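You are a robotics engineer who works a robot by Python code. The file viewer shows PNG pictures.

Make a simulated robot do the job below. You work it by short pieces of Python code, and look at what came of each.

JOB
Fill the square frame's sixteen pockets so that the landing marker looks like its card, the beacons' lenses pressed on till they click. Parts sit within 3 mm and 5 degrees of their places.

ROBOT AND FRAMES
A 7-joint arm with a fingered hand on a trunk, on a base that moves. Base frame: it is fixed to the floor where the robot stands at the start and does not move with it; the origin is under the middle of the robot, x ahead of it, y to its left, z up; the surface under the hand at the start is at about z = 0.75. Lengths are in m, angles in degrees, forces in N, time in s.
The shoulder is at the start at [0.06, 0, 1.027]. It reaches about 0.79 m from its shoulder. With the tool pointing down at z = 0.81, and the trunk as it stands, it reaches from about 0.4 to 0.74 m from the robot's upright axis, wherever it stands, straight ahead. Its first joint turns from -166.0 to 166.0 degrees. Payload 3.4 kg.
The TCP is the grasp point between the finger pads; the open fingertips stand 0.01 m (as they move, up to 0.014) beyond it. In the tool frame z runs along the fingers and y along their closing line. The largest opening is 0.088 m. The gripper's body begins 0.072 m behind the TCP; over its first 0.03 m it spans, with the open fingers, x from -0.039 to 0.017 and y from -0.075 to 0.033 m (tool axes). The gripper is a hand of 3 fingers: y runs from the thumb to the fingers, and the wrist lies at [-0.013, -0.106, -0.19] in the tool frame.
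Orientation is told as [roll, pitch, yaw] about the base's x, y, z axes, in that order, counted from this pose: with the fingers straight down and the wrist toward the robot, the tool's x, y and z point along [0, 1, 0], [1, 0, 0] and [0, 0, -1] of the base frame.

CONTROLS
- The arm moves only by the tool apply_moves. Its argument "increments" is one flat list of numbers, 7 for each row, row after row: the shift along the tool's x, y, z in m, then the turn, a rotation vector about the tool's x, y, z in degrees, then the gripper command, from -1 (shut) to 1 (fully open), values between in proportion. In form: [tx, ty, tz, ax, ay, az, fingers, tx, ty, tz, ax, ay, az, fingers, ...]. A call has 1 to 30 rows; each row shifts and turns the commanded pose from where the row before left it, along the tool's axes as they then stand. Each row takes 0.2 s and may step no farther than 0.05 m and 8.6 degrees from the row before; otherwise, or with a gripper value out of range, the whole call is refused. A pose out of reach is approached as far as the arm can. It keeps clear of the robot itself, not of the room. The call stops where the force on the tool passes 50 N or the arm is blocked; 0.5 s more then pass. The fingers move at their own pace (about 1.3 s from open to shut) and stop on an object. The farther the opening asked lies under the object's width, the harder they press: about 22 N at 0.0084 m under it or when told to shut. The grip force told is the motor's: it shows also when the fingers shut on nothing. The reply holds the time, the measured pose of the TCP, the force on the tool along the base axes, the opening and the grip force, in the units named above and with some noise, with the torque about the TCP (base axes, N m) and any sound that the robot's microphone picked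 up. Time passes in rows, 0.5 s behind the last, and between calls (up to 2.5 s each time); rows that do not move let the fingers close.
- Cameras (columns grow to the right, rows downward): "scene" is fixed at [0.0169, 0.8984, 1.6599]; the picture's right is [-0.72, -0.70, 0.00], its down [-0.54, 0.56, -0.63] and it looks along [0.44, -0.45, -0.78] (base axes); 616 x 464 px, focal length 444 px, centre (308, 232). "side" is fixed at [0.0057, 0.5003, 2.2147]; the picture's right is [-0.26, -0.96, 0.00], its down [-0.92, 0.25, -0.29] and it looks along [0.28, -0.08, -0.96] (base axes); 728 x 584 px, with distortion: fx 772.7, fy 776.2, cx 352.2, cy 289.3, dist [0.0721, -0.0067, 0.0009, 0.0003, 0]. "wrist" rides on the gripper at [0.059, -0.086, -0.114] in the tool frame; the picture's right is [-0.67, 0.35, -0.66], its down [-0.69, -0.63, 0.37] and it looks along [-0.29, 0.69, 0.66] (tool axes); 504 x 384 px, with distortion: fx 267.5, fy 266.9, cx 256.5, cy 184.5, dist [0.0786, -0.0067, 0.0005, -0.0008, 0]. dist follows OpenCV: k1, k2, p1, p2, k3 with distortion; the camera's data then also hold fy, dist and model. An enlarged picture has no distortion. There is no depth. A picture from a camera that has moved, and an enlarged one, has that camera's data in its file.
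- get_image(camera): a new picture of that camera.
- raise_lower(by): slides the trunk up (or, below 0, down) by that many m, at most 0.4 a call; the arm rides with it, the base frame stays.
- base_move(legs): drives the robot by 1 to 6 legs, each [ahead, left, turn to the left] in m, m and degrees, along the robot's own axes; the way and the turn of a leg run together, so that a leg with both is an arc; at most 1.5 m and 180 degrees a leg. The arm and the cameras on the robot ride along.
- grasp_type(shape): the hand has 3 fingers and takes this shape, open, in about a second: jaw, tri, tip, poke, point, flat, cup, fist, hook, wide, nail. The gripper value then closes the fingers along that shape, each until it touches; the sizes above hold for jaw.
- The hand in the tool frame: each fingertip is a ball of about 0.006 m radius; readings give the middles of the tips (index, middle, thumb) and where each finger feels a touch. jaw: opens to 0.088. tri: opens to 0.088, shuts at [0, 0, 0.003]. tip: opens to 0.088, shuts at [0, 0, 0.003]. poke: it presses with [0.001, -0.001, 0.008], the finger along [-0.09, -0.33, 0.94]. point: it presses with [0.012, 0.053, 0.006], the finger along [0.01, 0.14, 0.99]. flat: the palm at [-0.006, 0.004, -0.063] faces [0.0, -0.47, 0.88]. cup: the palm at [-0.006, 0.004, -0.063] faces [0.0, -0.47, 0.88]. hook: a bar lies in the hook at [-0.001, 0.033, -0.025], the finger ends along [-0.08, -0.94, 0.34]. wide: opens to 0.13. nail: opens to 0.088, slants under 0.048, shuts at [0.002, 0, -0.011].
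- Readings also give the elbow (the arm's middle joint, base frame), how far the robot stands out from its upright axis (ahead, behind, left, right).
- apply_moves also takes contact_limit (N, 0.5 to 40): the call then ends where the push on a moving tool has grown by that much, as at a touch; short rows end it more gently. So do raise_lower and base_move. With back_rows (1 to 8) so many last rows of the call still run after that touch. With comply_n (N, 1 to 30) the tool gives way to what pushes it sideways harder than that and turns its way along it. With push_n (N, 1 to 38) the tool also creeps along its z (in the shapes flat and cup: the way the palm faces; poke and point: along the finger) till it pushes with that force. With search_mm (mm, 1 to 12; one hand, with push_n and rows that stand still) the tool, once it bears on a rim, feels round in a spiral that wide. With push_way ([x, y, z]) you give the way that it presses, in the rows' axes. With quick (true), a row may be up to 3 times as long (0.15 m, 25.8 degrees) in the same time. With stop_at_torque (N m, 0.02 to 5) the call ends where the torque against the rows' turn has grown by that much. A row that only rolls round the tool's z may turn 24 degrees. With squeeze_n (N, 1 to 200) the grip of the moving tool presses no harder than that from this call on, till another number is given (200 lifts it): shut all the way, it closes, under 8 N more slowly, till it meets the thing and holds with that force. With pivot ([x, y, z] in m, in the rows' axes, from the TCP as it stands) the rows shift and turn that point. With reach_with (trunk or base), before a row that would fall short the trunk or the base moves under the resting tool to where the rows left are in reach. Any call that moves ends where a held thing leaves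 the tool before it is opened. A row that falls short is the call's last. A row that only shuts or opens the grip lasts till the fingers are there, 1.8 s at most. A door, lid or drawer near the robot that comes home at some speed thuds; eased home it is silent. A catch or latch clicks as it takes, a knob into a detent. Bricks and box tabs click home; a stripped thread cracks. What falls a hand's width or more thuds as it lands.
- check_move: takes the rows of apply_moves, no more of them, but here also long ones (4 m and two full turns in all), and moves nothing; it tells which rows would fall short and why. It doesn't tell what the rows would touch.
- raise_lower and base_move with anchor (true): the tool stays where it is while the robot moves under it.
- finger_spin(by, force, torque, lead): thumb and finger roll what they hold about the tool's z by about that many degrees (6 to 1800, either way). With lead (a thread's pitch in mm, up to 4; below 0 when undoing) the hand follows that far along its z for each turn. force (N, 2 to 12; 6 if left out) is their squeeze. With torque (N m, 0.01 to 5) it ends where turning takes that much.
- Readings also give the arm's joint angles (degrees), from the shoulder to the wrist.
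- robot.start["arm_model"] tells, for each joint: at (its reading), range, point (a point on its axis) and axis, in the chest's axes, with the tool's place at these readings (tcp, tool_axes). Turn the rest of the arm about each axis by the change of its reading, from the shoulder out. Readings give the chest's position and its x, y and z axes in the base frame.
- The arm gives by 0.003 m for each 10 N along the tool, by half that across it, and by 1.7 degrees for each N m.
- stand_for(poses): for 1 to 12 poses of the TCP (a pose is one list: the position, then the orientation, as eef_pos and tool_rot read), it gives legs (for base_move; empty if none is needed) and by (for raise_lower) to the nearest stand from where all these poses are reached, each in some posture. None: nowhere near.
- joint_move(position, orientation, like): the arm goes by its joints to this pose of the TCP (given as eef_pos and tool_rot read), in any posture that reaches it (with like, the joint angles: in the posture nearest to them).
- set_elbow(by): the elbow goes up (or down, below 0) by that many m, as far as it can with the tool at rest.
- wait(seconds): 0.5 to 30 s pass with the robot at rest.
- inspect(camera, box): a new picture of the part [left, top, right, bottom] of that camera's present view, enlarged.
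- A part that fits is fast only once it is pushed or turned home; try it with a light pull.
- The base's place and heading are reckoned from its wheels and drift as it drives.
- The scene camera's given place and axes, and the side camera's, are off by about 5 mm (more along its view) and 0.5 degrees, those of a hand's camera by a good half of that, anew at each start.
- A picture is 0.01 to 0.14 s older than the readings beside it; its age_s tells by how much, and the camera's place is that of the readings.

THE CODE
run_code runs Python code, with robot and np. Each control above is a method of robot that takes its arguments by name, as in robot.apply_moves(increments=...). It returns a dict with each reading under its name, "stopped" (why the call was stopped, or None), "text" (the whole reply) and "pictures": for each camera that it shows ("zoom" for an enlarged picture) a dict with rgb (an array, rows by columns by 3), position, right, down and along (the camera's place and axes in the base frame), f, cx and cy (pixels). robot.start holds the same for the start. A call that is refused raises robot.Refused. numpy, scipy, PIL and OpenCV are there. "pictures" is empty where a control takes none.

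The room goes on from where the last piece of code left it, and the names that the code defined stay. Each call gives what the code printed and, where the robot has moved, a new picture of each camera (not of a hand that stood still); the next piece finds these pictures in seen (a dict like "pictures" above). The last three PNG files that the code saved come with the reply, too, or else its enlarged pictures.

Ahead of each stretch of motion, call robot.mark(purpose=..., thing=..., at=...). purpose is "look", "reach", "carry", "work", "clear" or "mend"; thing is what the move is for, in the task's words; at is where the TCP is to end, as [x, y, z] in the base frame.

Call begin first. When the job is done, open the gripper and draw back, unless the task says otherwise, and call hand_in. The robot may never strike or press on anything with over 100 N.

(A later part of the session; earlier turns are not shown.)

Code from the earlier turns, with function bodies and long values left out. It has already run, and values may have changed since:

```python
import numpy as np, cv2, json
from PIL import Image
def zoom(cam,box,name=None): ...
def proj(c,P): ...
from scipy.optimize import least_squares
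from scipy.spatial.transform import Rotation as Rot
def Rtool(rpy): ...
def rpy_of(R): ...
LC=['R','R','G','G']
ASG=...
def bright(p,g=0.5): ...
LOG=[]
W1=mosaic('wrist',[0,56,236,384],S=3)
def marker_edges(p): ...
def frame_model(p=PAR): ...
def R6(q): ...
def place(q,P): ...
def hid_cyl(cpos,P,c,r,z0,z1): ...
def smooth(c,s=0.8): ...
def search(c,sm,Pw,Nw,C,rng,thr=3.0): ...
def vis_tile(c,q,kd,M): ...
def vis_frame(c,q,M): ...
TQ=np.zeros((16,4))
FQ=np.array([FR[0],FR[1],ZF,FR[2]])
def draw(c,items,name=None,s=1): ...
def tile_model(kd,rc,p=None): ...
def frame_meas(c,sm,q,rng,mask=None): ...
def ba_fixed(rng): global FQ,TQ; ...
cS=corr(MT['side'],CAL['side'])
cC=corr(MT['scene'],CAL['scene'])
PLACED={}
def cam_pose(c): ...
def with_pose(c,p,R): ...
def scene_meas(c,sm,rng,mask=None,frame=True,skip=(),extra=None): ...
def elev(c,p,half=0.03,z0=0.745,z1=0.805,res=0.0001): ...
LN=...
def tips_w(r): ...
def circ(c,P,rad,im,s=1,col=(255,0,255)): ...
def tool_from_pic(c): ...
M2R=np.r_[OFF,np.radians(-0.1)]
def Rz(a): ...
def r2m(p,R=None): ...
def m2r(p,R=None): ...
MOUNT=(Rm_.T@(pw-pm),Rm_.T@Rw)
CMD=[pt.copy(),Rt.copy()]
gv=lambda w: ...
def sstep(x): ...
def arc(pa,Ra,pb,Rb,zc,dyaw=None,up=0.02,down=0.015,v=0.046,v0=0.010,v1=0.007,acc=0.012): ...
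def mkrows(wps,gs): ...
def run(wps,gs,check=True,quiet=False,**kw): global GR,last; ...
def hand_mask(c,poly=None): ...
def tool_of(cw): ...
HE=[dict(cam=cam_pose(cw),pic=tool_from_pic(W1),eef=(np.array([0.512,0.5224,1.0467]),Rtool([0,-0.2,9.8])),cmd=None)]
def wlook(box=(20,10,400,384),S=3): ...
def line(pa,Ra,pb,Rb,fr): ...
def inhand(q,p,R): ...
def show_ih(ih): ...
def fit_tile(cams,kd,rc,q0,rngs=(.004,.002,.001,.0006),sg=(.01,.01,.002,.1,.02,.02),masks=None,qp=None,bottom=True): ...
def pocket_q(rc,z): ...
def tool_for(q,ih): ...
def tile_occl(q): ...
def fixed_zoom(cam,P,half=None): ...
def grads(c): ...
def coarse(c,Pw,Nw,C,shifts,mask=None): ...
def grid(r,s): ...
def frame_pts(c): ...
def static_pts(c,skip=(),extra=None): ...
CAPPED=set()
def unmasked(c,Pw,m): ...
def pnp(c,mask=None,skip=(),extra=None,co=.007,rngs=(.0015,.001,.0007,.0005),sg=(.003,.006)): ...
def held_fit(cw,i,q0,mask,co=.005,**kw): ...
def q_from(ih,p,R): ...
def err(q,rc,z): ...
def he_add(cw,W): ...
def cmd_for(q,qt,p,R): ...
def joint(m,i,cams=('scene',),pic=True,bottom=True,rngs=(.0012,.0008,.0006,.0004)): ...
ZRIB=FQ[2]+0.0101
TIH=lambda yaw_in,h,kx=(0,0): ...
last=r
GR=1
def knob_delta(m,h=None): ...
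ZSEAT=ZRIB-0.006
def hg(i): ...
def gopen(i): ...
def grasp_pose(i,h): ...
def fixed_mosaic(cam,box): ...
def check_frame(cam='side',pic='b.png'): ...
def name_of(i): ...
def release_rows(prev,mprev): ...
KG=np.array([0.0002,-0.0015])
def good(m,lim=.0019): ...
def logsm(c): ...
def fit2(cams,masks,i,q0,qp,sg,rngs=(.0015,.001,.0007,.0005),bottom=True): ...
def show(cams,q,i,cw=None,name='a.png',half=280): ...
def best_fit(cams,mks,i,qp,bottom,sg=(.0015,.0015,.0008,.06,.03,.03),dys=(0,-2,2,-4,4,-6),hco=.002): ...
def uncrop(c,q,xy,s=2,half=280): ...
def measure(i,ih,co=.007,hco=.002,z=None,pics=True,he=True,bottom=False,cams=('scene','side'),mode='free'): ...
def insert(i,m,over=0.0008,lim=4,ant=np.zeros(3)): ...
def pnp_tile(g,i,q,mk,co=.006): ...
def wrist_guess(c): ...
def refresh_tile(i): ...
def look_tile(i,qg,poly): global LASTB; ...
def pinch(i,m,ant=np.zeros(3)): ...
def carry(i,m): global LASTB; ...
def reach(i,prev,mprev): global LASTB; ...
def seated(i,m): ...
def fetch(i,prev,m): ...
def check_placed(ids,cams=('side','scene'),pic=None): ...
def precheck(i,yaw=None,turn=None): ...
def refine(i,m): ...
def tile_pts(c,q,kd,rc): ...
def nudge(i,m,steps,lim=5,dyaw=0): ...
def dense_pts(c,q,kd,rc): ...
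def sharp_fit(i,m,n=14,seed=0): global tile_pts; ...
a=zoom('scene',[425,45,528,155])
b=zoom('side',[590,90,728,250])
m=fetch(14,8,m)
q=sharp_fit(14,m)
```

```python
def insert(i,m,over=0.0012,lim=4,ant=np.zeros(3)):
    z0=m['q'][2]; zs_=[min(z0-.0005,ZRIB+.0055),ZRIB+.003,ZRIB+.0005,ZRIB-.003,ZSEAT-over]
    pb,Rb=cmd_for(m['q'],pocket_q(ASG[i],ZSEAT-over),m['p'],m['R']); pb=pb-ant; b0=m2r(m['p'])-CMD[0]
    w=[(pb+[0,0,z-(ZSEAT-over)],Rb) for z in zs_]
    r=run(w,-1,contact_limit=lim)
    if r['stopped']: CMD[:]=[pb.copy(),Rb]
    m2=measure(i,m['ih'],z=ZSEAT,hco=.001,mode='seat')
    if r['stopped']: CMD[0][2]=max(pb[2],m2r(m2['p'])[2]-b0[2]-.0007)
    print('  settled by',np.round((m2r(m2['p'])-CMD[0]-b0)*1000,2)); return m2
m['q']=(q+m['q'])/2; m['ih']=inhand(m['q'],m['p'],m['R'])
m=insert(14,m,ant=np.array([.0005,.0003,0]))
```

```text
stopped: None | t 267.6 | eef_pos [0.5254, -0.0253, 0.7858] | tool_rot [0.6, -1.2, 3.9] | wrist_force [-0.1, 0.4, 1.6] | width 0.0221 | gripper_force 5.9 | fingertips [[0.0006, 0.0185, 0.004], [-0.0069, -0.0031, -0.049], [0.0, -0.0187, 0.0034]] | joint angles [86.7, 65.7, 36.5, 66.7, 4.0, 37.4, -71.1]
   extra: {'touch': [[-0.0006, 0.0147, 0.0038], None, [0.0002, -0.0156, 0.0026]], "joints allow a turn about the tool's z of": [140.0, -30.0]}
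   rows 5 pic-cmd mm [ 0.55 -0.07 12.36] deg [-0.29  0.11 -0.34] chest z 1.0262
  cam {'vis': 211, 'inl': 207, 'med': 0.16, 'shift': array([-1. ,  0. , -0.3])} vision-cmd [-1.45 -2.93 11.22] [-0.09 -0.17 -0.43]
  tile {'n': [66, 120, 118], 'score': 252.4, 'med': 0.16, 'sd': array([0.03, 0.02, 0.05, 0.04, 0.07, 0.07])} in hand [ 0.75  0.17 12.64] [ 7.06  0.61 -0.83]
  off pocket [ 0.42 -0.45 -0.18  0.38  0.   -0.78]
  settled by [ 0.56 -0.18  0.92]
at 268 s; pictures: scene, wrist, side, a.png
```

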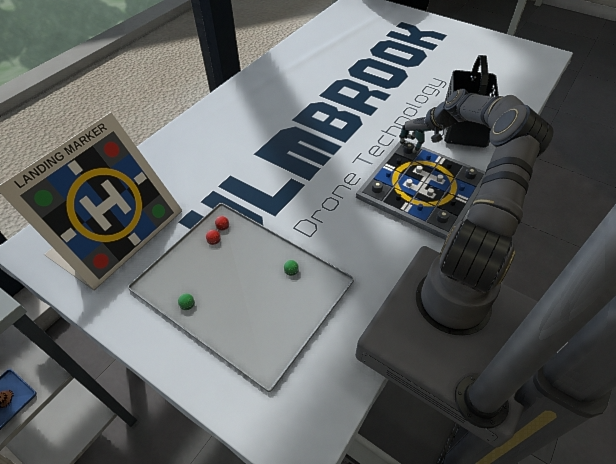

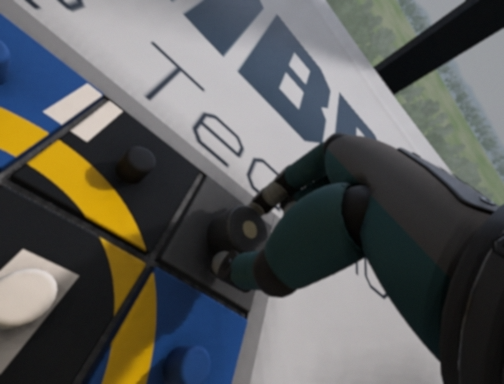

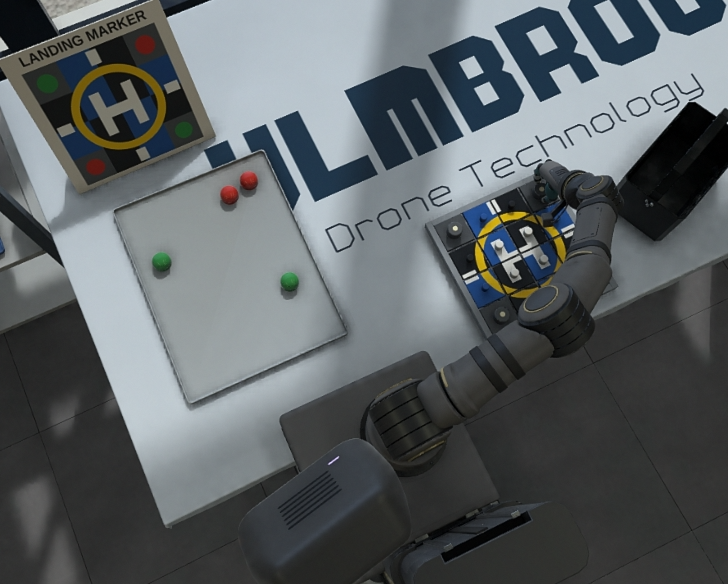

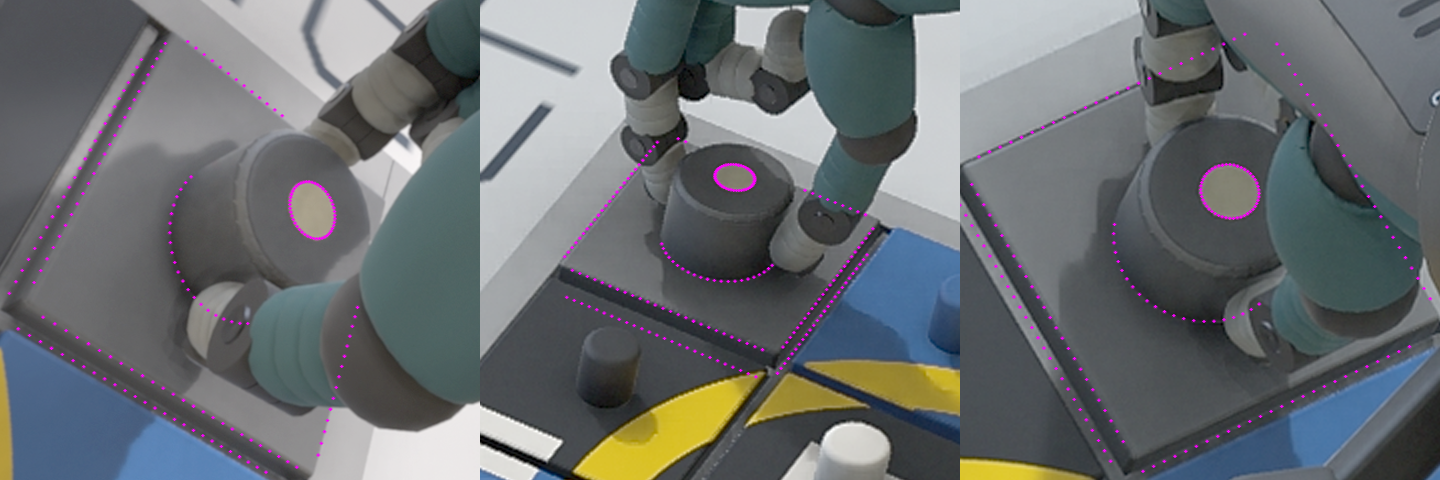

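```python
from scipy.spatial import ConvexHull
def chroma(c,col):
    k='ch'+col
    if k not in c:
        im=cv2.GaussianBlur(c['rgb'].astype(np.float32),(0,0),.7); R_,G_,B_=im[...,0],im[...,1],im[...,2]
        v=(G_-np.maximum(R_,B_)) if col=='G' else (R_-np.maximum(G_,B_)*1.0)
        c[k]=(v/(im.max(2)+12)).astype(np.float32)
    return c[k]
def lens_surface(L,n=72):
    """rings (r,z) from the bottom up"""
    t=np.linspace(0,np.pi/2,14); prof=[(L['r'],0),(L['r'],L['h1'])]+[(L['r2']*np.cos(a)**(2/L['e']),L['h2']+(L['H']-L['h2'])*np.sin(a)**(2/L['e'])) for a in t[:-1]]+[(1e-5,L['H'])]
    an=np.arange(n)/n*2*np.pi; return np.array([[r*np.cos(a),r*np.sin(a),z] for r,z in prof for a in an])
def Rtilt(q): return Rot.from_rotvec([q[3],q[4],0]).as_matrix()
def lens_support(c,q,S,dirs): return (proj(c,S@Rtilt(q).T+q[:3])@dirs.T).max(0)
def lens_edges(c,q,S,col,rng=.0015,mask=None,nd=72):
    uv=proj(c,S@Rtilt(q).T+q[:3]); h=uv[ConvexHull(uv).vertices]; h=np.vstack([h,h[:1]]); d=np.r_[0,np.cumsum(np.linalg.norm(np.diff(h,axis=0),axis=1))]
    at=lambda s:np.c_[np.interp(s%d[-1],d,h[:,0]),np.interp(s%d[-1],d,h[:,1])]
    s=np.arange(nd)/nd*d[-1]; p=at(s); t=at(s+d[-1]/90)-at(s-d[-1]/90); t/=np.linalg.norm(t,axis=1)[:,None]; n=np.c_[t[:,1],-t[:,0]]; n*=np.sign(((p-h.mean(0))*n).sum(1))[:,None]
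    sc=c['f']/np.dot(q[:3]-c['position'],c['along']); K=max(4,int(rng*sc*2)); ss=np.arange(-K-6,K+7)*.5
    g=(p[:,None]+ss[None,:,None]*n[:,None]-.5).astype(np.float32); pr=cv2.remap(chroma(c,col),g[...,0],g[...,1],cv2.INTER_LINEAR,borderMode=cv2.BORDER_REPLICATE)
    dd=pr[:,:-4]-pr[:,4:]; s2=ss[2:-2]; j=np.clip((dd*(np.abs(s2)<=K/2)).argmax(1),1,len(s2)-2); ii=np.arange(nd); a,b,e=dd[ii,j-1],dd[ii,j],dd[ii,j+1]
    off=np.clip(.5*(a-e)/np.minimum(a-2*b+e,-1e-6),-1,1); u=p+n*(s2[j]+.5*off)[:,None]; H,W_=chroma(c,col).shape
    ok=(b>.035)&(pr[:,:4].mean(1)>.12)&(b>=a)&(b>=e)&(p>8).all(1)&(p<[W_-8,H-8]).all(1)
    if mask is not None: ui=np.clip(p,0,[W_-1,H-1]).astype(int); ok&=~mask[ui[:,1],ui[:,0]]
    return u[ok],n[ok]
ZTR=TQ[0,2]-0.0101
LQ=np.array([[*LN[j,:2],ZTR,0,0] for j in range(4)]); LP=dict(r=.018,h1=.009,r2=.0178,h2=.013,H=.025,e=2.2); LK=['r','r2','h2','H','e']
views=[cS,cC,with_pose(W1,*HE[0]['cam'])]
for rng in (.003,.0015,.001,.0008):
    S=lens_surface(LP); ob=[(j,c,*lens_edges(c,LQ[j],S,LC[j],rng)) for j in range(4) for c in views]
    def f(x):
        L=dict(LP); L.update(zip(LK,x[9:])); S=lens_surface(L,48)
        return np.concatenate([lens_support(c,np.r_[x[2*j:2*j+2],x[8],0,0],S,n)-(u*n).sum(1) for j,c,u,n in ob if len(u)]+[[(x[8]-ZTR)/.0005]])
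    s=least_squares(f,np.r_[LQ[:,:2].ravel(),LQ[0,2],[LP[k] for k in LK]],x_scale=[.001]*13+[.3],loss='soft_l1',f_scale=.4,max_nfev=15)
    LQ[:,:2]=s.x[:8].reshape(4,2); LQ[:,2]=s.x[8]; LP.update(zip(LK,s.x[9:])); print(len(s.fun),np.median(np.abs(s.fun)),{k:round(float(v),4) for k,v in LP.items()},s.x[8]-ZTR)
print(LQ)
def lens_show(cams,q,name='a.png',half=200,extra=()):
    S=lens_surface(LP); ims=[]
    for c in cams:
        s=150/(.018*c['f']/np.dot(q[:3]-c['position'],c['along']))*half/260; b=dict(c); b['rgb']=bright(c,.6); uv=proj(c,S@Rtilt(q).T+q[:3]); h=uv[ConvexHull(uv).vertices]
        u0=proj(c,[q[:3]+[0,0,.005]])[0]; M=np.array([[s,0,half-s*(u0[0]-.5)],[0,s,half-s*(u0[1]-.5)]]); im=cv2.warpAffine(b['rgb'],M,(2*half,2*half),flags=cv2.INTER_CUBIC)
        for P,col in [(h,(255,0,255))]+[(proj(c,e),(255,255,0)) for e in extra]:
            for u in (P-u0)*s+half: cv2.circle(im,(int(u[0]*8),int(u[1]*8)),8,col,-1,cv2.LINE_AA,3)
        ims.append(im)
    Image.fromarray(np.hstack(ims)).save(name)
an=np.linspace(0,6.28,40); ring=lambda q,r,z:np.c_[r*np.cos(an),r*np.sin(an),0*an+z]@Rtilt(q).T+q[:3]
lens_show(views,LQ[2],half=260,extra=[ring(LQ[2],.018,.008),ring(LQ[2],.0143,.020)])
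```

```text
code86:12: RuntimeWarning: divide by zero encountered in scalar power
  t=np.linspace(0,np.pi/2,14); prof=[(L['r'],0),(L['r'],L['h1'])]+[(L['r2']*np.cos(a)**(2/L['e']),L['h2']+(L['H']-L['h2'])*np.sin(a)**(2/L['e'])) for a in t[:-1]]+[(1e-5,L['H'])]
code86:15: RuntimeWarning: invalid value encountered in matmul
  def lens_support(c,q,S,dirs): return (proj(c,S@Rtilt(q).T+q[:3])@dirs.T).max(0)
858 0.49301270426855126 {'r': 0.0177, 'h1': 0.009, 'r2': 0.0177, 'h2': 0.0109, 'H': 0.027, 'e': 1.9606} 0.00012740228756025207
846 0.42162915522476396 {'r': 0.0177, 'h1': 0.009, 'r2': 0.0177, 'h2': 0.0119, 'H': 0.0303, 'e': 1.577} 0.00018836115311782198
837 0.40925334406176717 {'r': 0.0177, 'h1': 0.009, 'r2': 0.0176, 'h2': 0.013, 'H': 0.0327, 'e': 1.3716} 0.0002382161057238319
835 0.38973680864512517 {'r': 0.0177, 'h1': 0.009, 'r2': 0.0176, 'h2': 0.0129, 'H': 0.0328, 'e': 1.3696} 0.00029799469562385994
[[0.7022 0.5263 0.7533 0.     0.    ]
 [0.6818 0.5717 0.7533 0.     0.    ]
 [0.5768 0.731  0.7533 0.     0.    ]
 [0.4716 0.4973 0.7533 0.     0.    ]]
at 268 s; pictures: a.png
```

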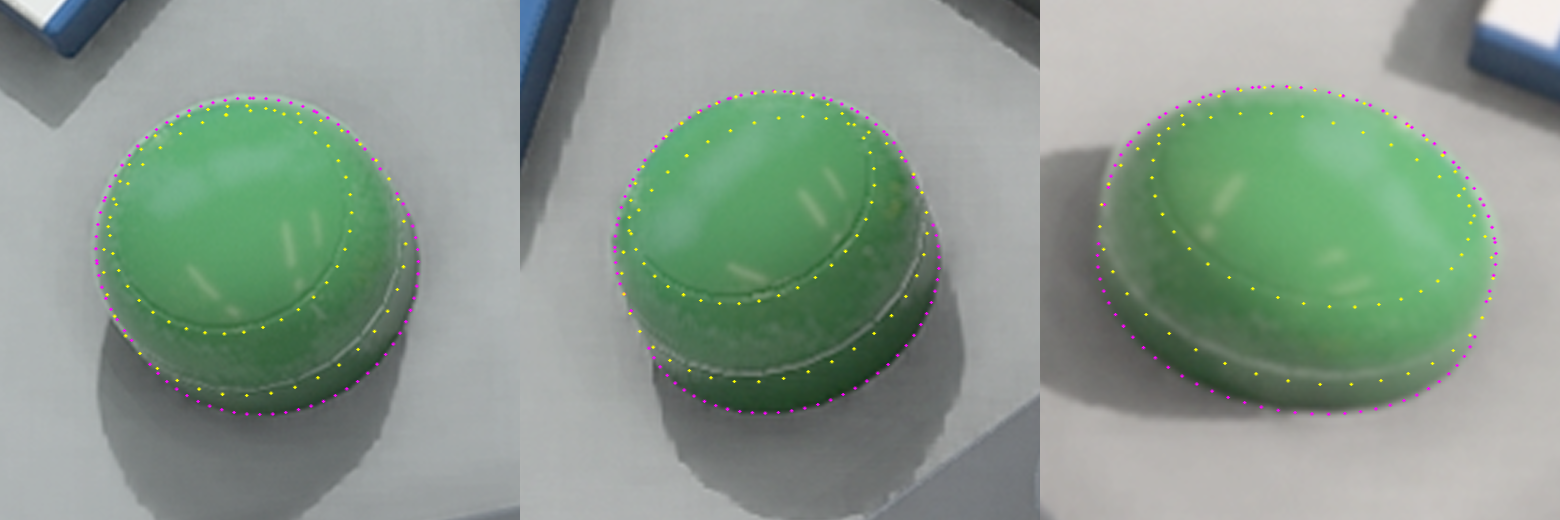

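```python
LP.update(r=.01775,h1=.009,r2=.0177,h2=.0115,H=.0275,e=1.9)
LJ={3:(8,-15,-5),2:(7,30,-20),1:(3,24,15),0:(14,15,-12)}   # lens: (beacon tile, grasp yaw, place yaw)
LH=0.0118; LNAME={'G':'green lens','R':'red lens'}
HPOLY_L=np.array([(190,280),(212,252),(245,243),(262,228),(243,205),(246,180),(272,158),(300,140),(340,126),(400,143),(520,195),(520,400),(430,400),(398,312),(365,270),(330,284),(275,305),(235,315),(195,305)],float)
def fit_lens(cams,masks,j,qp,sg,rngs=(.004,.002,.0012,.0008),q0=None):
    S=lens_surface(LP); S2=lens_surface(LP,60); q=np.array(qp if q0 is None else q0,float); sg=np.array(sg)
    for rng in rngs:
        ob=[(c,*lens_edges(c,q,S,LC[j],rng,mk,nd=120)) for c,mk in zip(cams,masks)]; fs=max(.6,rng*600)
        e_=lambda q: np.concatenate([lens_support(c,q,S2,n)-(u*n).sum(1) for c,u,n in ob if len(u)])
        s=least_squares(lambda q: np.r_[(lambda e:np.sign(e)*fs*np.sqrt(np.log1p((e/fs)**2)))(e_(q)),(q-qp)/sg*1.5],q,x_scale=[.001]*3+[.02]*2); q=s.x
    e=e_(q); return q,dict(n=[len(o[1]) for o in ob],inl=int((np.abs(e)<1).sum()),med=round(float(np.median(np.abs(e))),2))
def lens_ih(q,p,R): return R.T@(q[:3]-p),R.T@Rtilt(q)[:,2]
def lens_q(ih,p,R):
    z=R@ih[1]; return np.r_[p+R@ih[0],np.cross([0,0,1.],z)[:2]]
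def look_lens(j,poly):
    W=wlook(box=(130,130,330,330),S=4); g=wrist_guess(W); p,R=tool_of(g); mk=hand_mask(W,poly)
    q,inf=fit_lens([g],[mk],j,LQ[j],(.002,.002,.0006,1e-4,1e-4)); ih=lens_ih(q,p,R); p=p+LQ[j,:3]-q[:3]
    print('  lens',inf,'seen off',np.round((q[:3]-LQ[j,:3])*1000,2),'in hand',np.round(ih[0]*1000,2),'vision-cmd',np.round((m2r(p)-CMD[0])*1000,2))
    lens_show([g],q,half=240); return dict(ih=ih,p=p,R=R,q=LQ[j].copy())
def reach_lens(j,w0,g0,s,go,b,up=.022):
    global LASTB
    R=Rtool([0,0,LJ[j][1]]); pg,Rg=m2r(LQ[j,:3]+[0,0,LH+.004]-R@[KG[0],KG[1],0],R); pg=pg-b-[.0018,.0003,-.0005]
    for v1,ac in ((.005,.011),(.007,.013),(.010,.017)):
        w=arc(*s,pg,Rg,0.845-b[2],dyaw=rpy_of(Rg)[2]-rpy_of(CMD[1])[2],up=up,down=0.03,v0=0.008,v1=v1,acc=ac)
        if len(w)+len(w0)<=30: break
    gs=[go]*2+[gv(0.052)]*(len(w)-2)
    robot.mark(purpose='reach',thing=LNAME[LC[j]],at=(pg+b-[0,0,.004]).tolist())
    r=run(w0+w,g0+gs); ml=look_lens(j,HPOLY_L); LASTB=m2r(ml['p'])-CMD[0]; return ml
for j in range(4):
    q,inf=fit_lens([fixed_zoom(cn,LQ[j,:3]) for cn in ('side','scene')],[None,None],j,LQ[j],(.002,.002,1e-5,1e-4,1e-4),rngs=(.002,.001)); print(j,np.round((q-LQ[j])[:2]*1000,2),inf); LQ[j]=q
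m['q']=pocket_q(ASG[14],ZSEAT+.0002)
w0,g0,s,go=release_rows(14,m)
ml=reach_lens(3,w0,g0,s,go,m2r(m['p'])-CMD[0]); check_placed([14,8,7,3,12]); check_frame();
```

```text
0 [-0.09  0.09] {'n': [118, 120], 'inl': 229, 'med': 0.28}
1 [-0.24  0.1 ] {'n': [120, 120], 'inl': 221, 'med': 0.33}
2 [-0.16 -0.04] {'n': [120, 120], 'inl': 221, 'med': 0.43}
3 [-0.31 -0.05] {'n': [116, 118], 'inl': 216, 'med': 0.33}
stopped: None | t 273.4 | eef_pos [0.4802, 0.5047, 0.7674] | tool_rot [-0.1, 0.2, -15.0] | wrist_force [-0.5, -0.9, -0.7] | width 0.0491 | gripper_force 0.0 | fingertips [[0.0004, 0.0315, 0.0031], [-0.0078, -0.002, -0.0404], [-0.0004, -0.0317, 0.0021]] | joint angles [-67.9, 39.8, -47.8, 134.1, 26.0, -5.3, 31.7]
   extra: {"joints allow a turn about the tool's z of": [180.0, -360.0]}
   rows 21 pic-cmd mm [ 2.55 -0.2   9.1 ] deg [-0.12  0.14 -0.07] chest z 1.0255
  lens {'n': [50], 'inl': 38, 'med': 0.52} seen off [-1.6   0.19 -0.3 ] in hand [-0.05 -3.75 13.71] vision-cmd [ 2.61 -2.94  8.62]
  placed 14 (0, 3) [ 0.33 -0.31  0.14  0.3   0.09 -1.01] [134, 141] 265
  placed 8 (0, 0) [ 0.48  0.18  0.01  0.06 -0.64 -0.28] [162, 88] 237
  placed 7 (3, 3) [-0.18 -0.26  0.08 -0.14 -0.77  0.27] [140, 113] 250
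  placed 3 (3, 0) [ 0.12  0.14  0.25 -0.18 -0.6   0.19] [135, 22] 153
  placed 12 (0, 1) [-0.16 -0.21  0.79  0.23  1.16 -1.42] [118, 102] 209
  frame moved mm/deg [-0.06 -0.01] 0.0 360
at 273 s; pictures: scene, wrist, side, a.png, b.png
```

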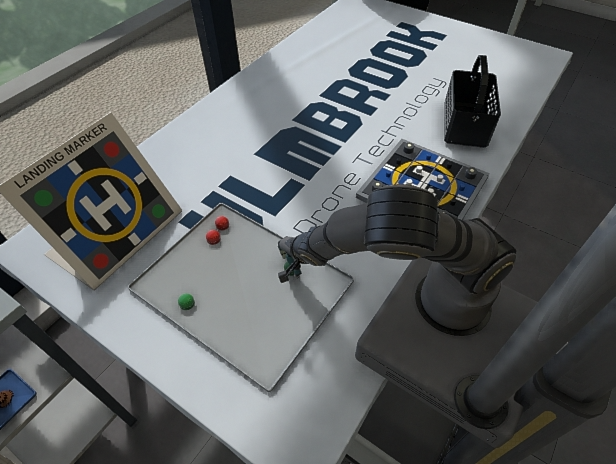

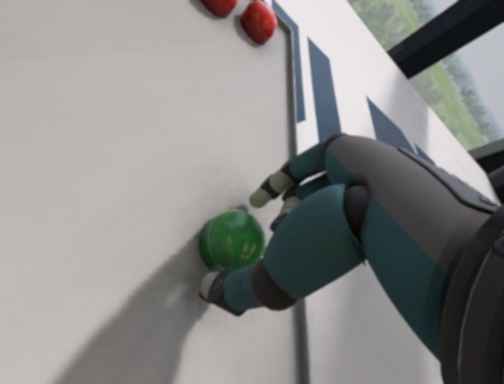

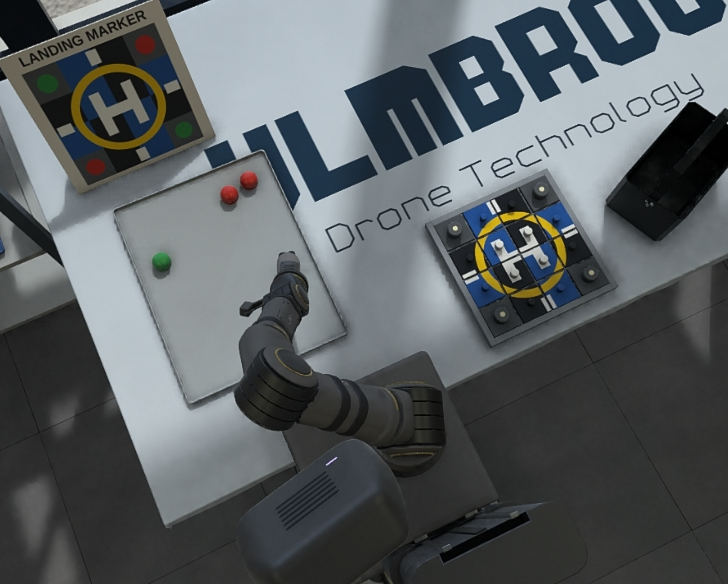

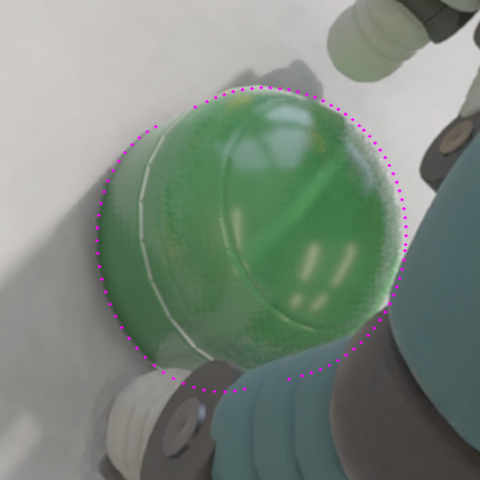

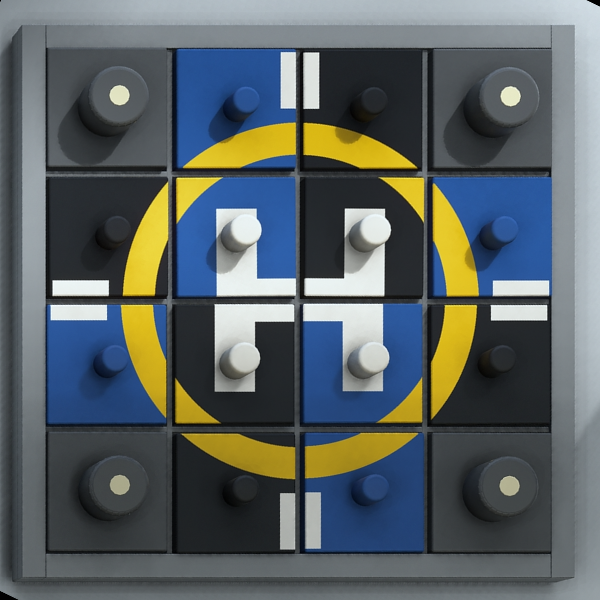

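```python
print(LP, ZSEAT, ZRIB, FQ, PLACED[8], PLACED[7], PLACED[3], PLACED[14])
print(CAPPED if 'CAPPED' in globals() else None)
print(HPOLY_L)
r=robot.get_image(camera='wrist'); Image.fromarray(r['pictures']['wrist']['rgb']).resize((1008,768),Image.LANCZOS).save('a.png')
r=robot.get_image(camera='side'); Image.fromarray(r['pictures']['side']['rgb']).save('b.png')
r=robot.get_image(camera='scene'); Image.fromarray(r['pictures']['scene']['rgb']).save('c.png')
```

```text
{'r': 0.01775, 'h1': 0.009, 'r2': 0.0177, 'h2': 0.0115, 'H': 0.0275, 'e': 1.9} 0.7729677905151068 0.7789677905151068 [0.4053 0.0456 0.7689 0.1831] [ 0.4826  0.1578  0.7731  0.1857 -0.     -0.    ] [ 0.3282 -0.0663  0.7731  0.1832 -0.      0.    ] [ 0.2936  0.1227  0.7731  0.1813 -0.      0.    ] [ 0.5172 -0.0317  0.7731  0.1871  0.     -0.    ]
set()
[[190. 280.]
 [212. 252.]
 [245. 243.]
 [262. 228.]
 [243. 205.]
 [246. 180.]
 [272. 158.]
 [300. 140.]
 [340. 126.]
 [400. 143.]
 [520. 195.]
 [520. 400.]
 [430. 400.]
 [398. 312.]
 [365. 270.]
 [330. 284.]
 [275. 305.]
 [235. 315.]
 [195. 305.]]
at 273 s; pictures: a.png, b.png, c.png
```

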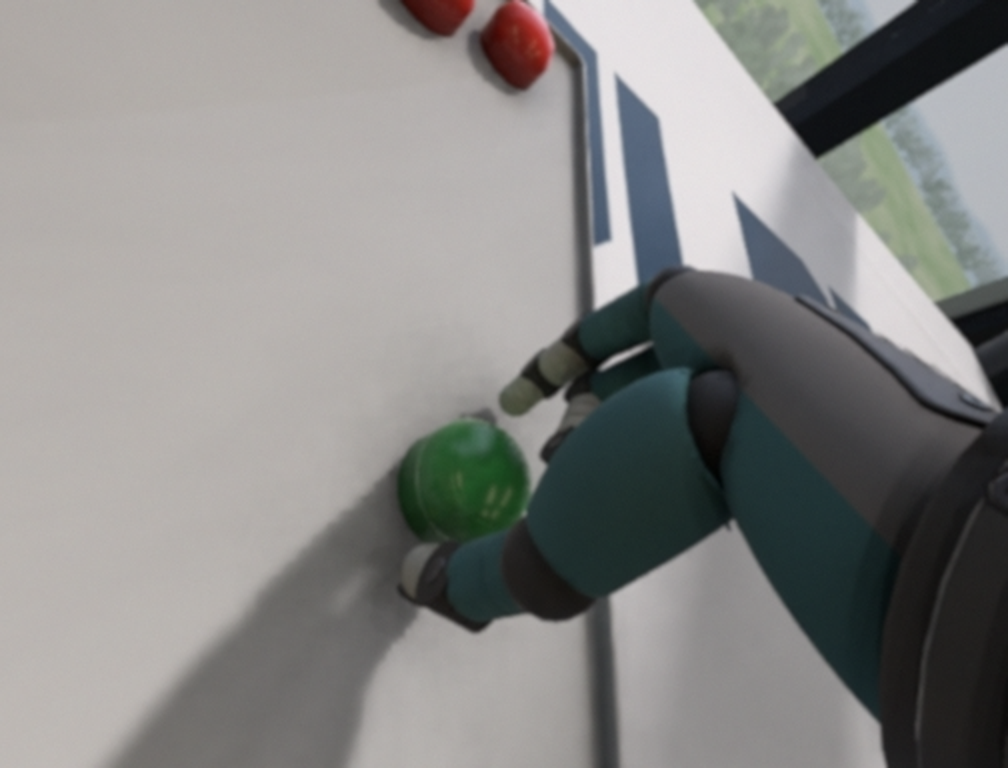

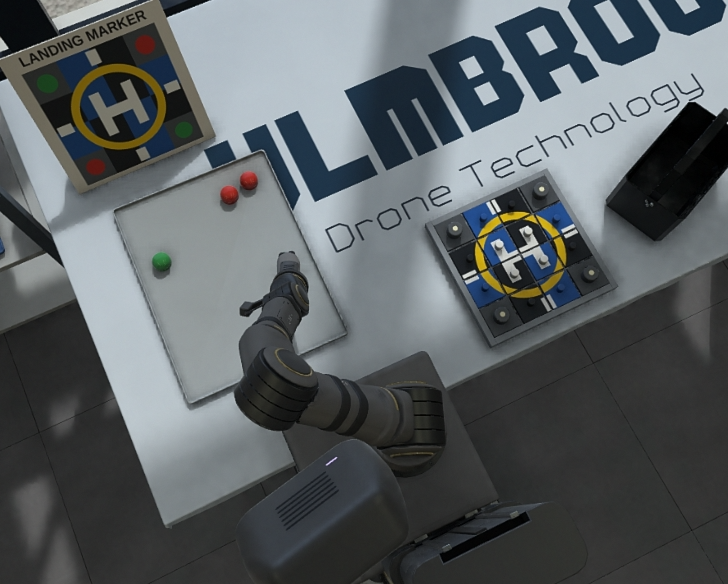

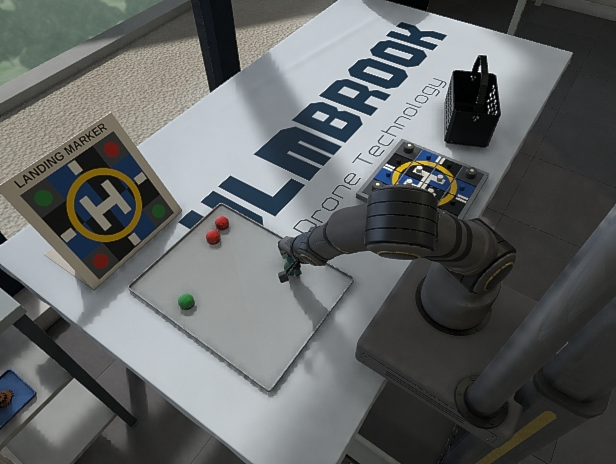

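```python
import types
fs=[n for n,v in globals().items() if isinstance(v,types.FunctionType) and v.__module__ in (None,'__main__',__name__)]
def pinch_lens(j,m,ant=np.zeros(3),sq=12):
    d=CMD[1]@(m['ih'][0]-[KG[0],KG[1],LH]); pb=CMD[0]+d-ant
    w=[(CMD[0]+(d-ant)*[1,1,.65],CMD[1]),(pb,CMD[1]),(pb,CMD[1])]
    r=run(w,[GR,GR,-1],squeeze_n=sq)
    p,R=m['p']+Rz(M2R[3])@d,m['R']; W=wlook(box=(130,130,330,330),S=4); cw=with_pose(W,p+R@MOUNT[0],R@MOUNT[1]); mk=hand_mask(W,HPOLY_L)
    q,inf=fit_lens([cw],[mk],j,LQ[j],(.002,.002,.0008,.01,.01)); ih=lens_ih(q,p,R)
    print('  pinched',inf,'in hand',np.round(ih[0]*1000,2),np.round(np.degrees(ih[1][:2]),2)); lens_show([cw],q,half=300)
    return dict(q=q,p=p,R=R,ih=ih,cw=cw)
robot.mark(purpose='reach',thing=LNAME['G'],at=(m2r(LQ[3,:3])+[0,0,LH]).tolist())
mp=pinch_lens(3,ml,ant=np.array([0,-.0008,0]))
print(last['text'])
```

```text
stopped: None | t 275.8 | eef_pos [0.4771, 0.5063, 0.766] | tool_rot [-0.1, 0.2, -15.0] | wrist_force [0.3, 0.0, 1.2] | width 0.0309 | gripper_force 11.6 | fingertips [[-0.0014, 0.0185, 0.0035], [-0.0088, -0.0026, -0.0467], [0.0002, -0.0235, 0.0017]] | joint angles [-68.7, 40.1, -47.8, 134.3, 26.4, -5.3, 32.0]
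   extra: {'touch': [[-0.0002, 0.017, 0.0023], None, [0.0001, -0.0186, 0.0029]], "joints allow a turn about the tool's z of": [180.0, -360.0]}
   rows 3 pic-cmd mm [ 2.45  1.24 11.12] deg [-0.04  0.13  0.03] chest z 1.0255
  pinched {'n': [43], 'inl': 35, 'med': 0.42} in hand [-1.55 -1.1  11.73] [-0.21 -0.12]
t: 275.8
eef_pos: [0.4771, 0.5063, 0.766]
tool_rot: [-0.1, 0.2, -15.0]
wrist_force: [0.3, 0.0, 1.2]
torque: [-0.01, 0.01, 0.03]
width: 0.0309
gripper_force: 11.6
shape: tip
fingertips: [[-0.0014, 0.0185, 0.0035], [-0.0088, -0.0026, -0.0467], [0.0002, -0.0235, 0.0017]]
touch: [[-0.0002, 0.017, 0.0023], -, [0.0001, -0.0186, 0.0029]]
joint angles: [-68.7, 40.1, -47.8, 134.3, 26.4, -5.3, 32.0]
elbow: [0.1946, 0.5529, 1.2105]
joints allow a turn about the tool's z of: [180.0, -360.0]
trunk travel left (down, up): [-0.5, 0.09]
robot x, y, heading: [0.0742, 0.3675, 9.7]
stands out: [0.463, 0.25, 0.265, 0.258]
chest position: [0.072, 0.3688, 1.0255]
chest axes: [[0.9852, 0.1713, 0.0005], [-0.1713, 0.9852, -0.0009], [-0.0006, 0.0008, 1.0]]
at 276 s; pictures: scene, wrist, side, a.png
```

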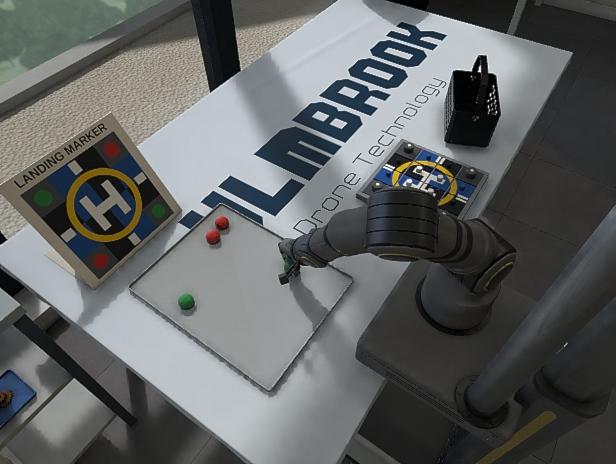

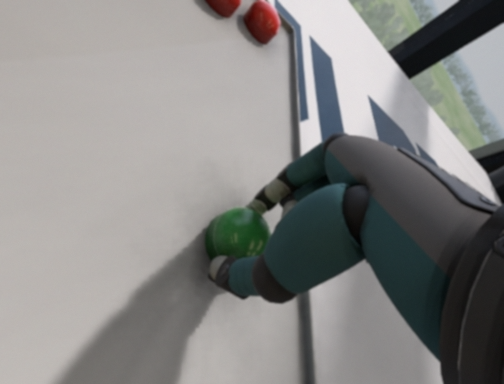

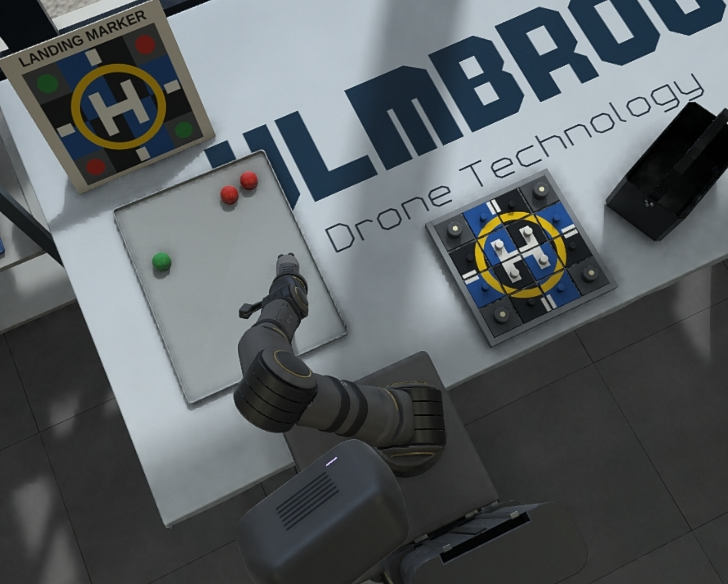

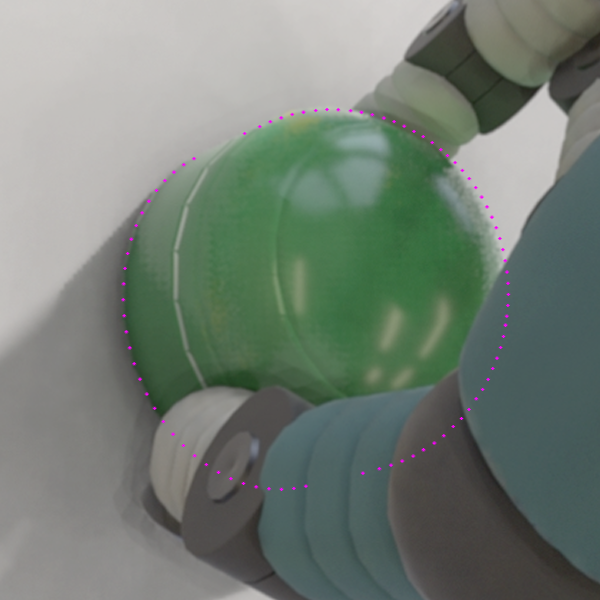

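```python
for L in LOG:
    r=L['r']
    if r.get('touch') and r['width']>0.02: print(r['t'],r['width'],r['gripper_force'],r['fingertips'][0],r['fingertips'][2],r['touch'])
zs=[fixed_zoom(cn,LQ[3,:3]) for cn in ('scene','side')]
lens_show([mp['cw']]+zs,mp['q'],half=300)
```

```text
23.4 0.0312 0.1 [0.0002, 0.0216, 0.0032] [0.0003, -0.0238, 0.0013] [[0.0025, 0.0237, 0.0094], None, None]
148.0 0.024 6.3 [-0.0004, 0.0166, 0.0039] [-0.0002, -0.0207, 0.0025] [[-0.0007, 0.0134, 0.0035], None, [0.0013, -0.0154, 0.0016]]
152.3 0.0224 6.3 [-0.0004, 0.0166, 0.0039] [-0.0011, -0.0194, 0.0029] [[-0.0011, 0.0143, 0.0042], None, [-0.0002, -0.0158, 0.0028]]
154.0 0.024 6.5 [-0.0004, 0.0166, 0.0039] [0.0002, -0.0198, 0.002] [[-0.0007, 0.0139, 0.0034], None, [0.0, -0.0157, 0.0025]]
155.9 0.0229 5.7 [-0.0004, 0.0166, 0.0039] [0.0001, -0.0209, 0.0027] [[-0.0008, 0.0126, 0.0035], None, [0.001, -0.0177, 0.0028]]
208.3 0.0267 6.2 [-0.0003, 0.0168, 0.0021] [-0.0006, -0.02, 0.0015] [[0.0006, 0.0128, 0.0028], None, [0.0007, -0.0166, 0.0015]]
215.9 0.0265 6.3 [-0.0003, 0.0168, 0.0021] [-0.0007, -0.0195, 0.0019] [[0.0009, 0.0141, 0.0036], None, [0.0009, -0.0157, 0.0021]]
217.8 0.0267 6.2 [-0.0003, 0.0168, 0.0021] [0.0005, -0.0207, 0.002] [[0.0008, 0.0128, 0.0024], None, [0.0007, -0.016, 0.0019]]
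218.8 0.0267 6.0 [-0.0003, 0.0168, 0.0021] [-0.0004, -0.0204, 0.0019] [[0.0011, 0.0132, 0.003], None, [0.0011, -0.0156, 0.0021]]
245.9 0.026 6.2 [-0.0005, 0.0176, 0.003] [0.0002, -0.0203, 0.003] [[-0.0006, 0.015, 0.0027], None, [0.0006, -0.0152, 0.0033]]
250.9 0.0255 5.8 [-0.0005, 0.0176, 0.003] [0.0, -0.0196, 0.0017] [[0.0, 0.0145, 0.003], None, [0.001, -0.0145, 0.0014]]
252.4 0.0255 6.8 [-0.0005, 0.0176, 0.003] [0.0, -0.0196, 0.0017] [[-0.0002, 0.0154, 0.003], None, [0.0005, -0.0151, 0.0024]]
260.9 0.0268 6.0 [0.001, 0.0183, 0.0036] [0.0003, -0.0202, 0.0014] [[0.0009, 0.0133, 0.0028], None, [0.0004, -0.0164, 0.002]]
266.2 0.0217 5.8 [0.0006, 0.0185, 0.004] [0.0004, -0.0197, 0.0034] [[0.0, 0.0136, 0.0048], None, [0.0001, -0.0154, 0.0025]]
267.6 0.0221 5.9 [0.0006, 0.0185, 0.004] [0.0, -0.0187, 0.0034] [[-0.0006, 0.0147, 0.0038], None, [0.0002, -0.0156, 0.0026]]
275.8 0.0309 11.6 [-0.0014, 0.0185, 0.0035] [0.0002, -0.0235, 0.0017] [[-0.0002, 0.017, 0.0023], None, [0.0001, -0.0186, 0.0029]]
at 276 s; pictures: a.png
```

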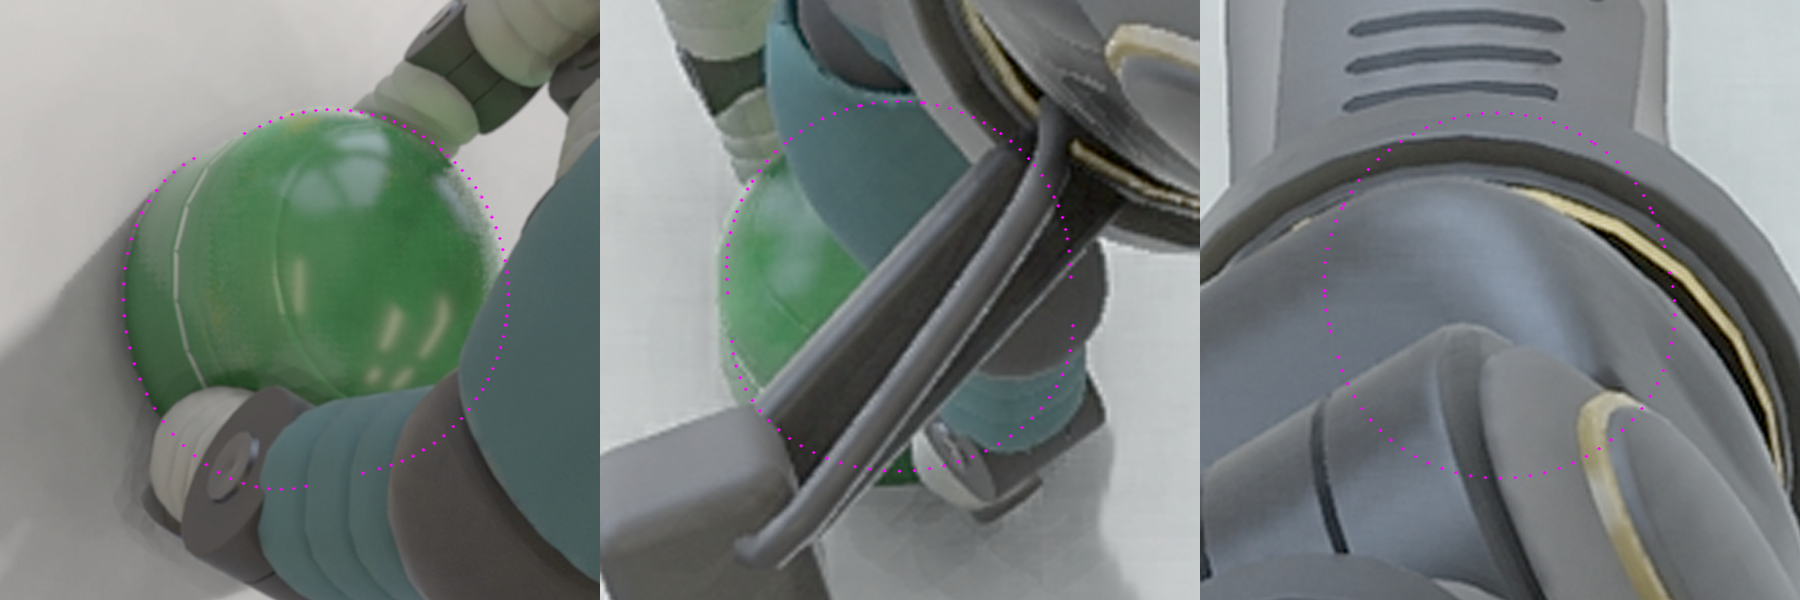

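```python
ZP=ZSEAT+.020
def post_xy(i): return PLACED[i][:2]
def lens_occl(q):
    return lambda c,P: hid_cyl(c['position'],P,q[:2],.0195,q[2]-.001,q[2]+.028)
def measure_lens(j,ih,co=.007,sg=(.0015,.0015,.001,.06,.06),cams=('scene','side'),pic=True):
    i=LJ[j][0]; W=wlook(); g=wrist_guess(W); p,R=tool_of(g); qp=lens_q(ih,p,R)
    cw,inf=pnp(g,mask=hand_mask(W,HPOLY_L),extra=lens_occl(qp),co=co); p,R=tool_of(cw); qp=lens_q(ih,p,R)
    W2=wlook(box=(170,170,300,310),S=5); c2=with_pose(W2,*cam_pose(cw)); zs=[fixed_zoom(cn,qp[:3]) for cn in cams]
    q,inf2=fit_lens([c2]+zs,[hand_mask(W2,HPOLY_L)]+[None]*len(zs),j,qp,sg,rngs=(.003,.002,.0012,.0008)); ih2=lens_ih(q,p,R); pr,Rr=m2r(p,R)
    print('  cam',inf,'vision-cmd',np.round((pr-CMD[0])*1000,2),np.round(np.degrees(Rot.from_matrix(Rr@CMD[1].T).as_rotvec()),2))
    print('  lens',inf2,'in hand',np.round(ih2[0]*1000,2),np.round(np.degrees(ih2[1][:2]),1),'off post',np.round((q[:3]-np.r_[post_xy(i),ZP])*1000,2),'tilt',np.round(np.degrees(q[3:]),1))
    an=np.arange(48)/48*2*np.pi; ring_=lambda z: np.c_[post_xy(i)[0]+.015*np.cos(an),post_xy(i)[1]+.015*np.sin(an),np.full(48,z)]
    if pic: lens_show([c2]+zs,q,half=300,extra=[ring_(ZP),ring_(ZSEAT)])
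    return dict(q=q,p=p,R=R,ih=ih2,cw=cw,cams=[c2]+zs)
def carry_lens(j,ih,hov=.005):
    global LASTB
    i=LJ[j][0]; R=Rtool([0,0,LJ[j][2]]); pb,Rb=m2r(np.r_[post_xy(i),ZP+hov]-R@ih[0],R); pb=pb-LASTB-[-.002,-.0008,.0004]
    for v1,ac in ((.003,.010),(.007,.012),(.010,.016)):
        w=arc(*CMD,pb,Rb,0.842-LASTB[2],dyaw=rpy_of(Rb)[2]-rpy_of(CMD[1])[2],up=0.025,down=0.018,v0=0.006,v1=v1,acc=ac)
        if len(w)<=30: break
    robot.mark(purpose='carry',thing=LNAME[LC[j]],at=(pb+LASTB-[0,0,hov+.004]).tolist())
    r=run(w,-1); m=measure_lens(j,ih); LASTB=m2r(m['p'])-CMD[0]; return m
ih=(np.array([-.0008,-.0011,.0117]),mp['ih'][1])
mc=carry_lens(3,ih)
```

```text
stopped: None | t 279.5 | eef_pos [0.4908, 0.1683, 0.8098] | tool_rot [0.1, 0.2, -5.2] | wrist_force [0.1, -0.1, -0.1] | width 0.0301 | gripper_force 11.8 | fingertips [[-0.0014, 0.0185, 0.0035], [-0.0083, -0.0018, -0.0492], [-0.0003, -0.0222, 0.0022]] | joint angles [94.6, 35.6, 48.4, 123.7, -29.1, 2.7, -14.9]
   extra: {'touch': [[0.0006, 0.0152, 0.002], None, [0.0002, -0.0181, 0.0032]], "joints allow a turn about the tool's z of": [230.0, -180.0]}
   rows 15 pic-cmd mm [ 2.02  1.05 11.19] deg [ 0.04  0.22 -0.24] chest z 1.0254
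  cam {'vis': 253, 'inl': 220, 'med': 0.31, 'shift': array([-0.8, -0.8,  0.9])} vision-cmd [ 0.01 -2.21 10.48] [ 0.28 -0.05 -0.3 ]
  lens {'n': [43, 85, 54], 'inl': 148, 'med': 0.42} in hand [-1.32 -0.31 13.19] [-1.  -2.3] off post [0.14 1.01 4.96] tilt [ 1.1 -2.4]
at 280 s; pictures: scene, wrist, side, a.png
```

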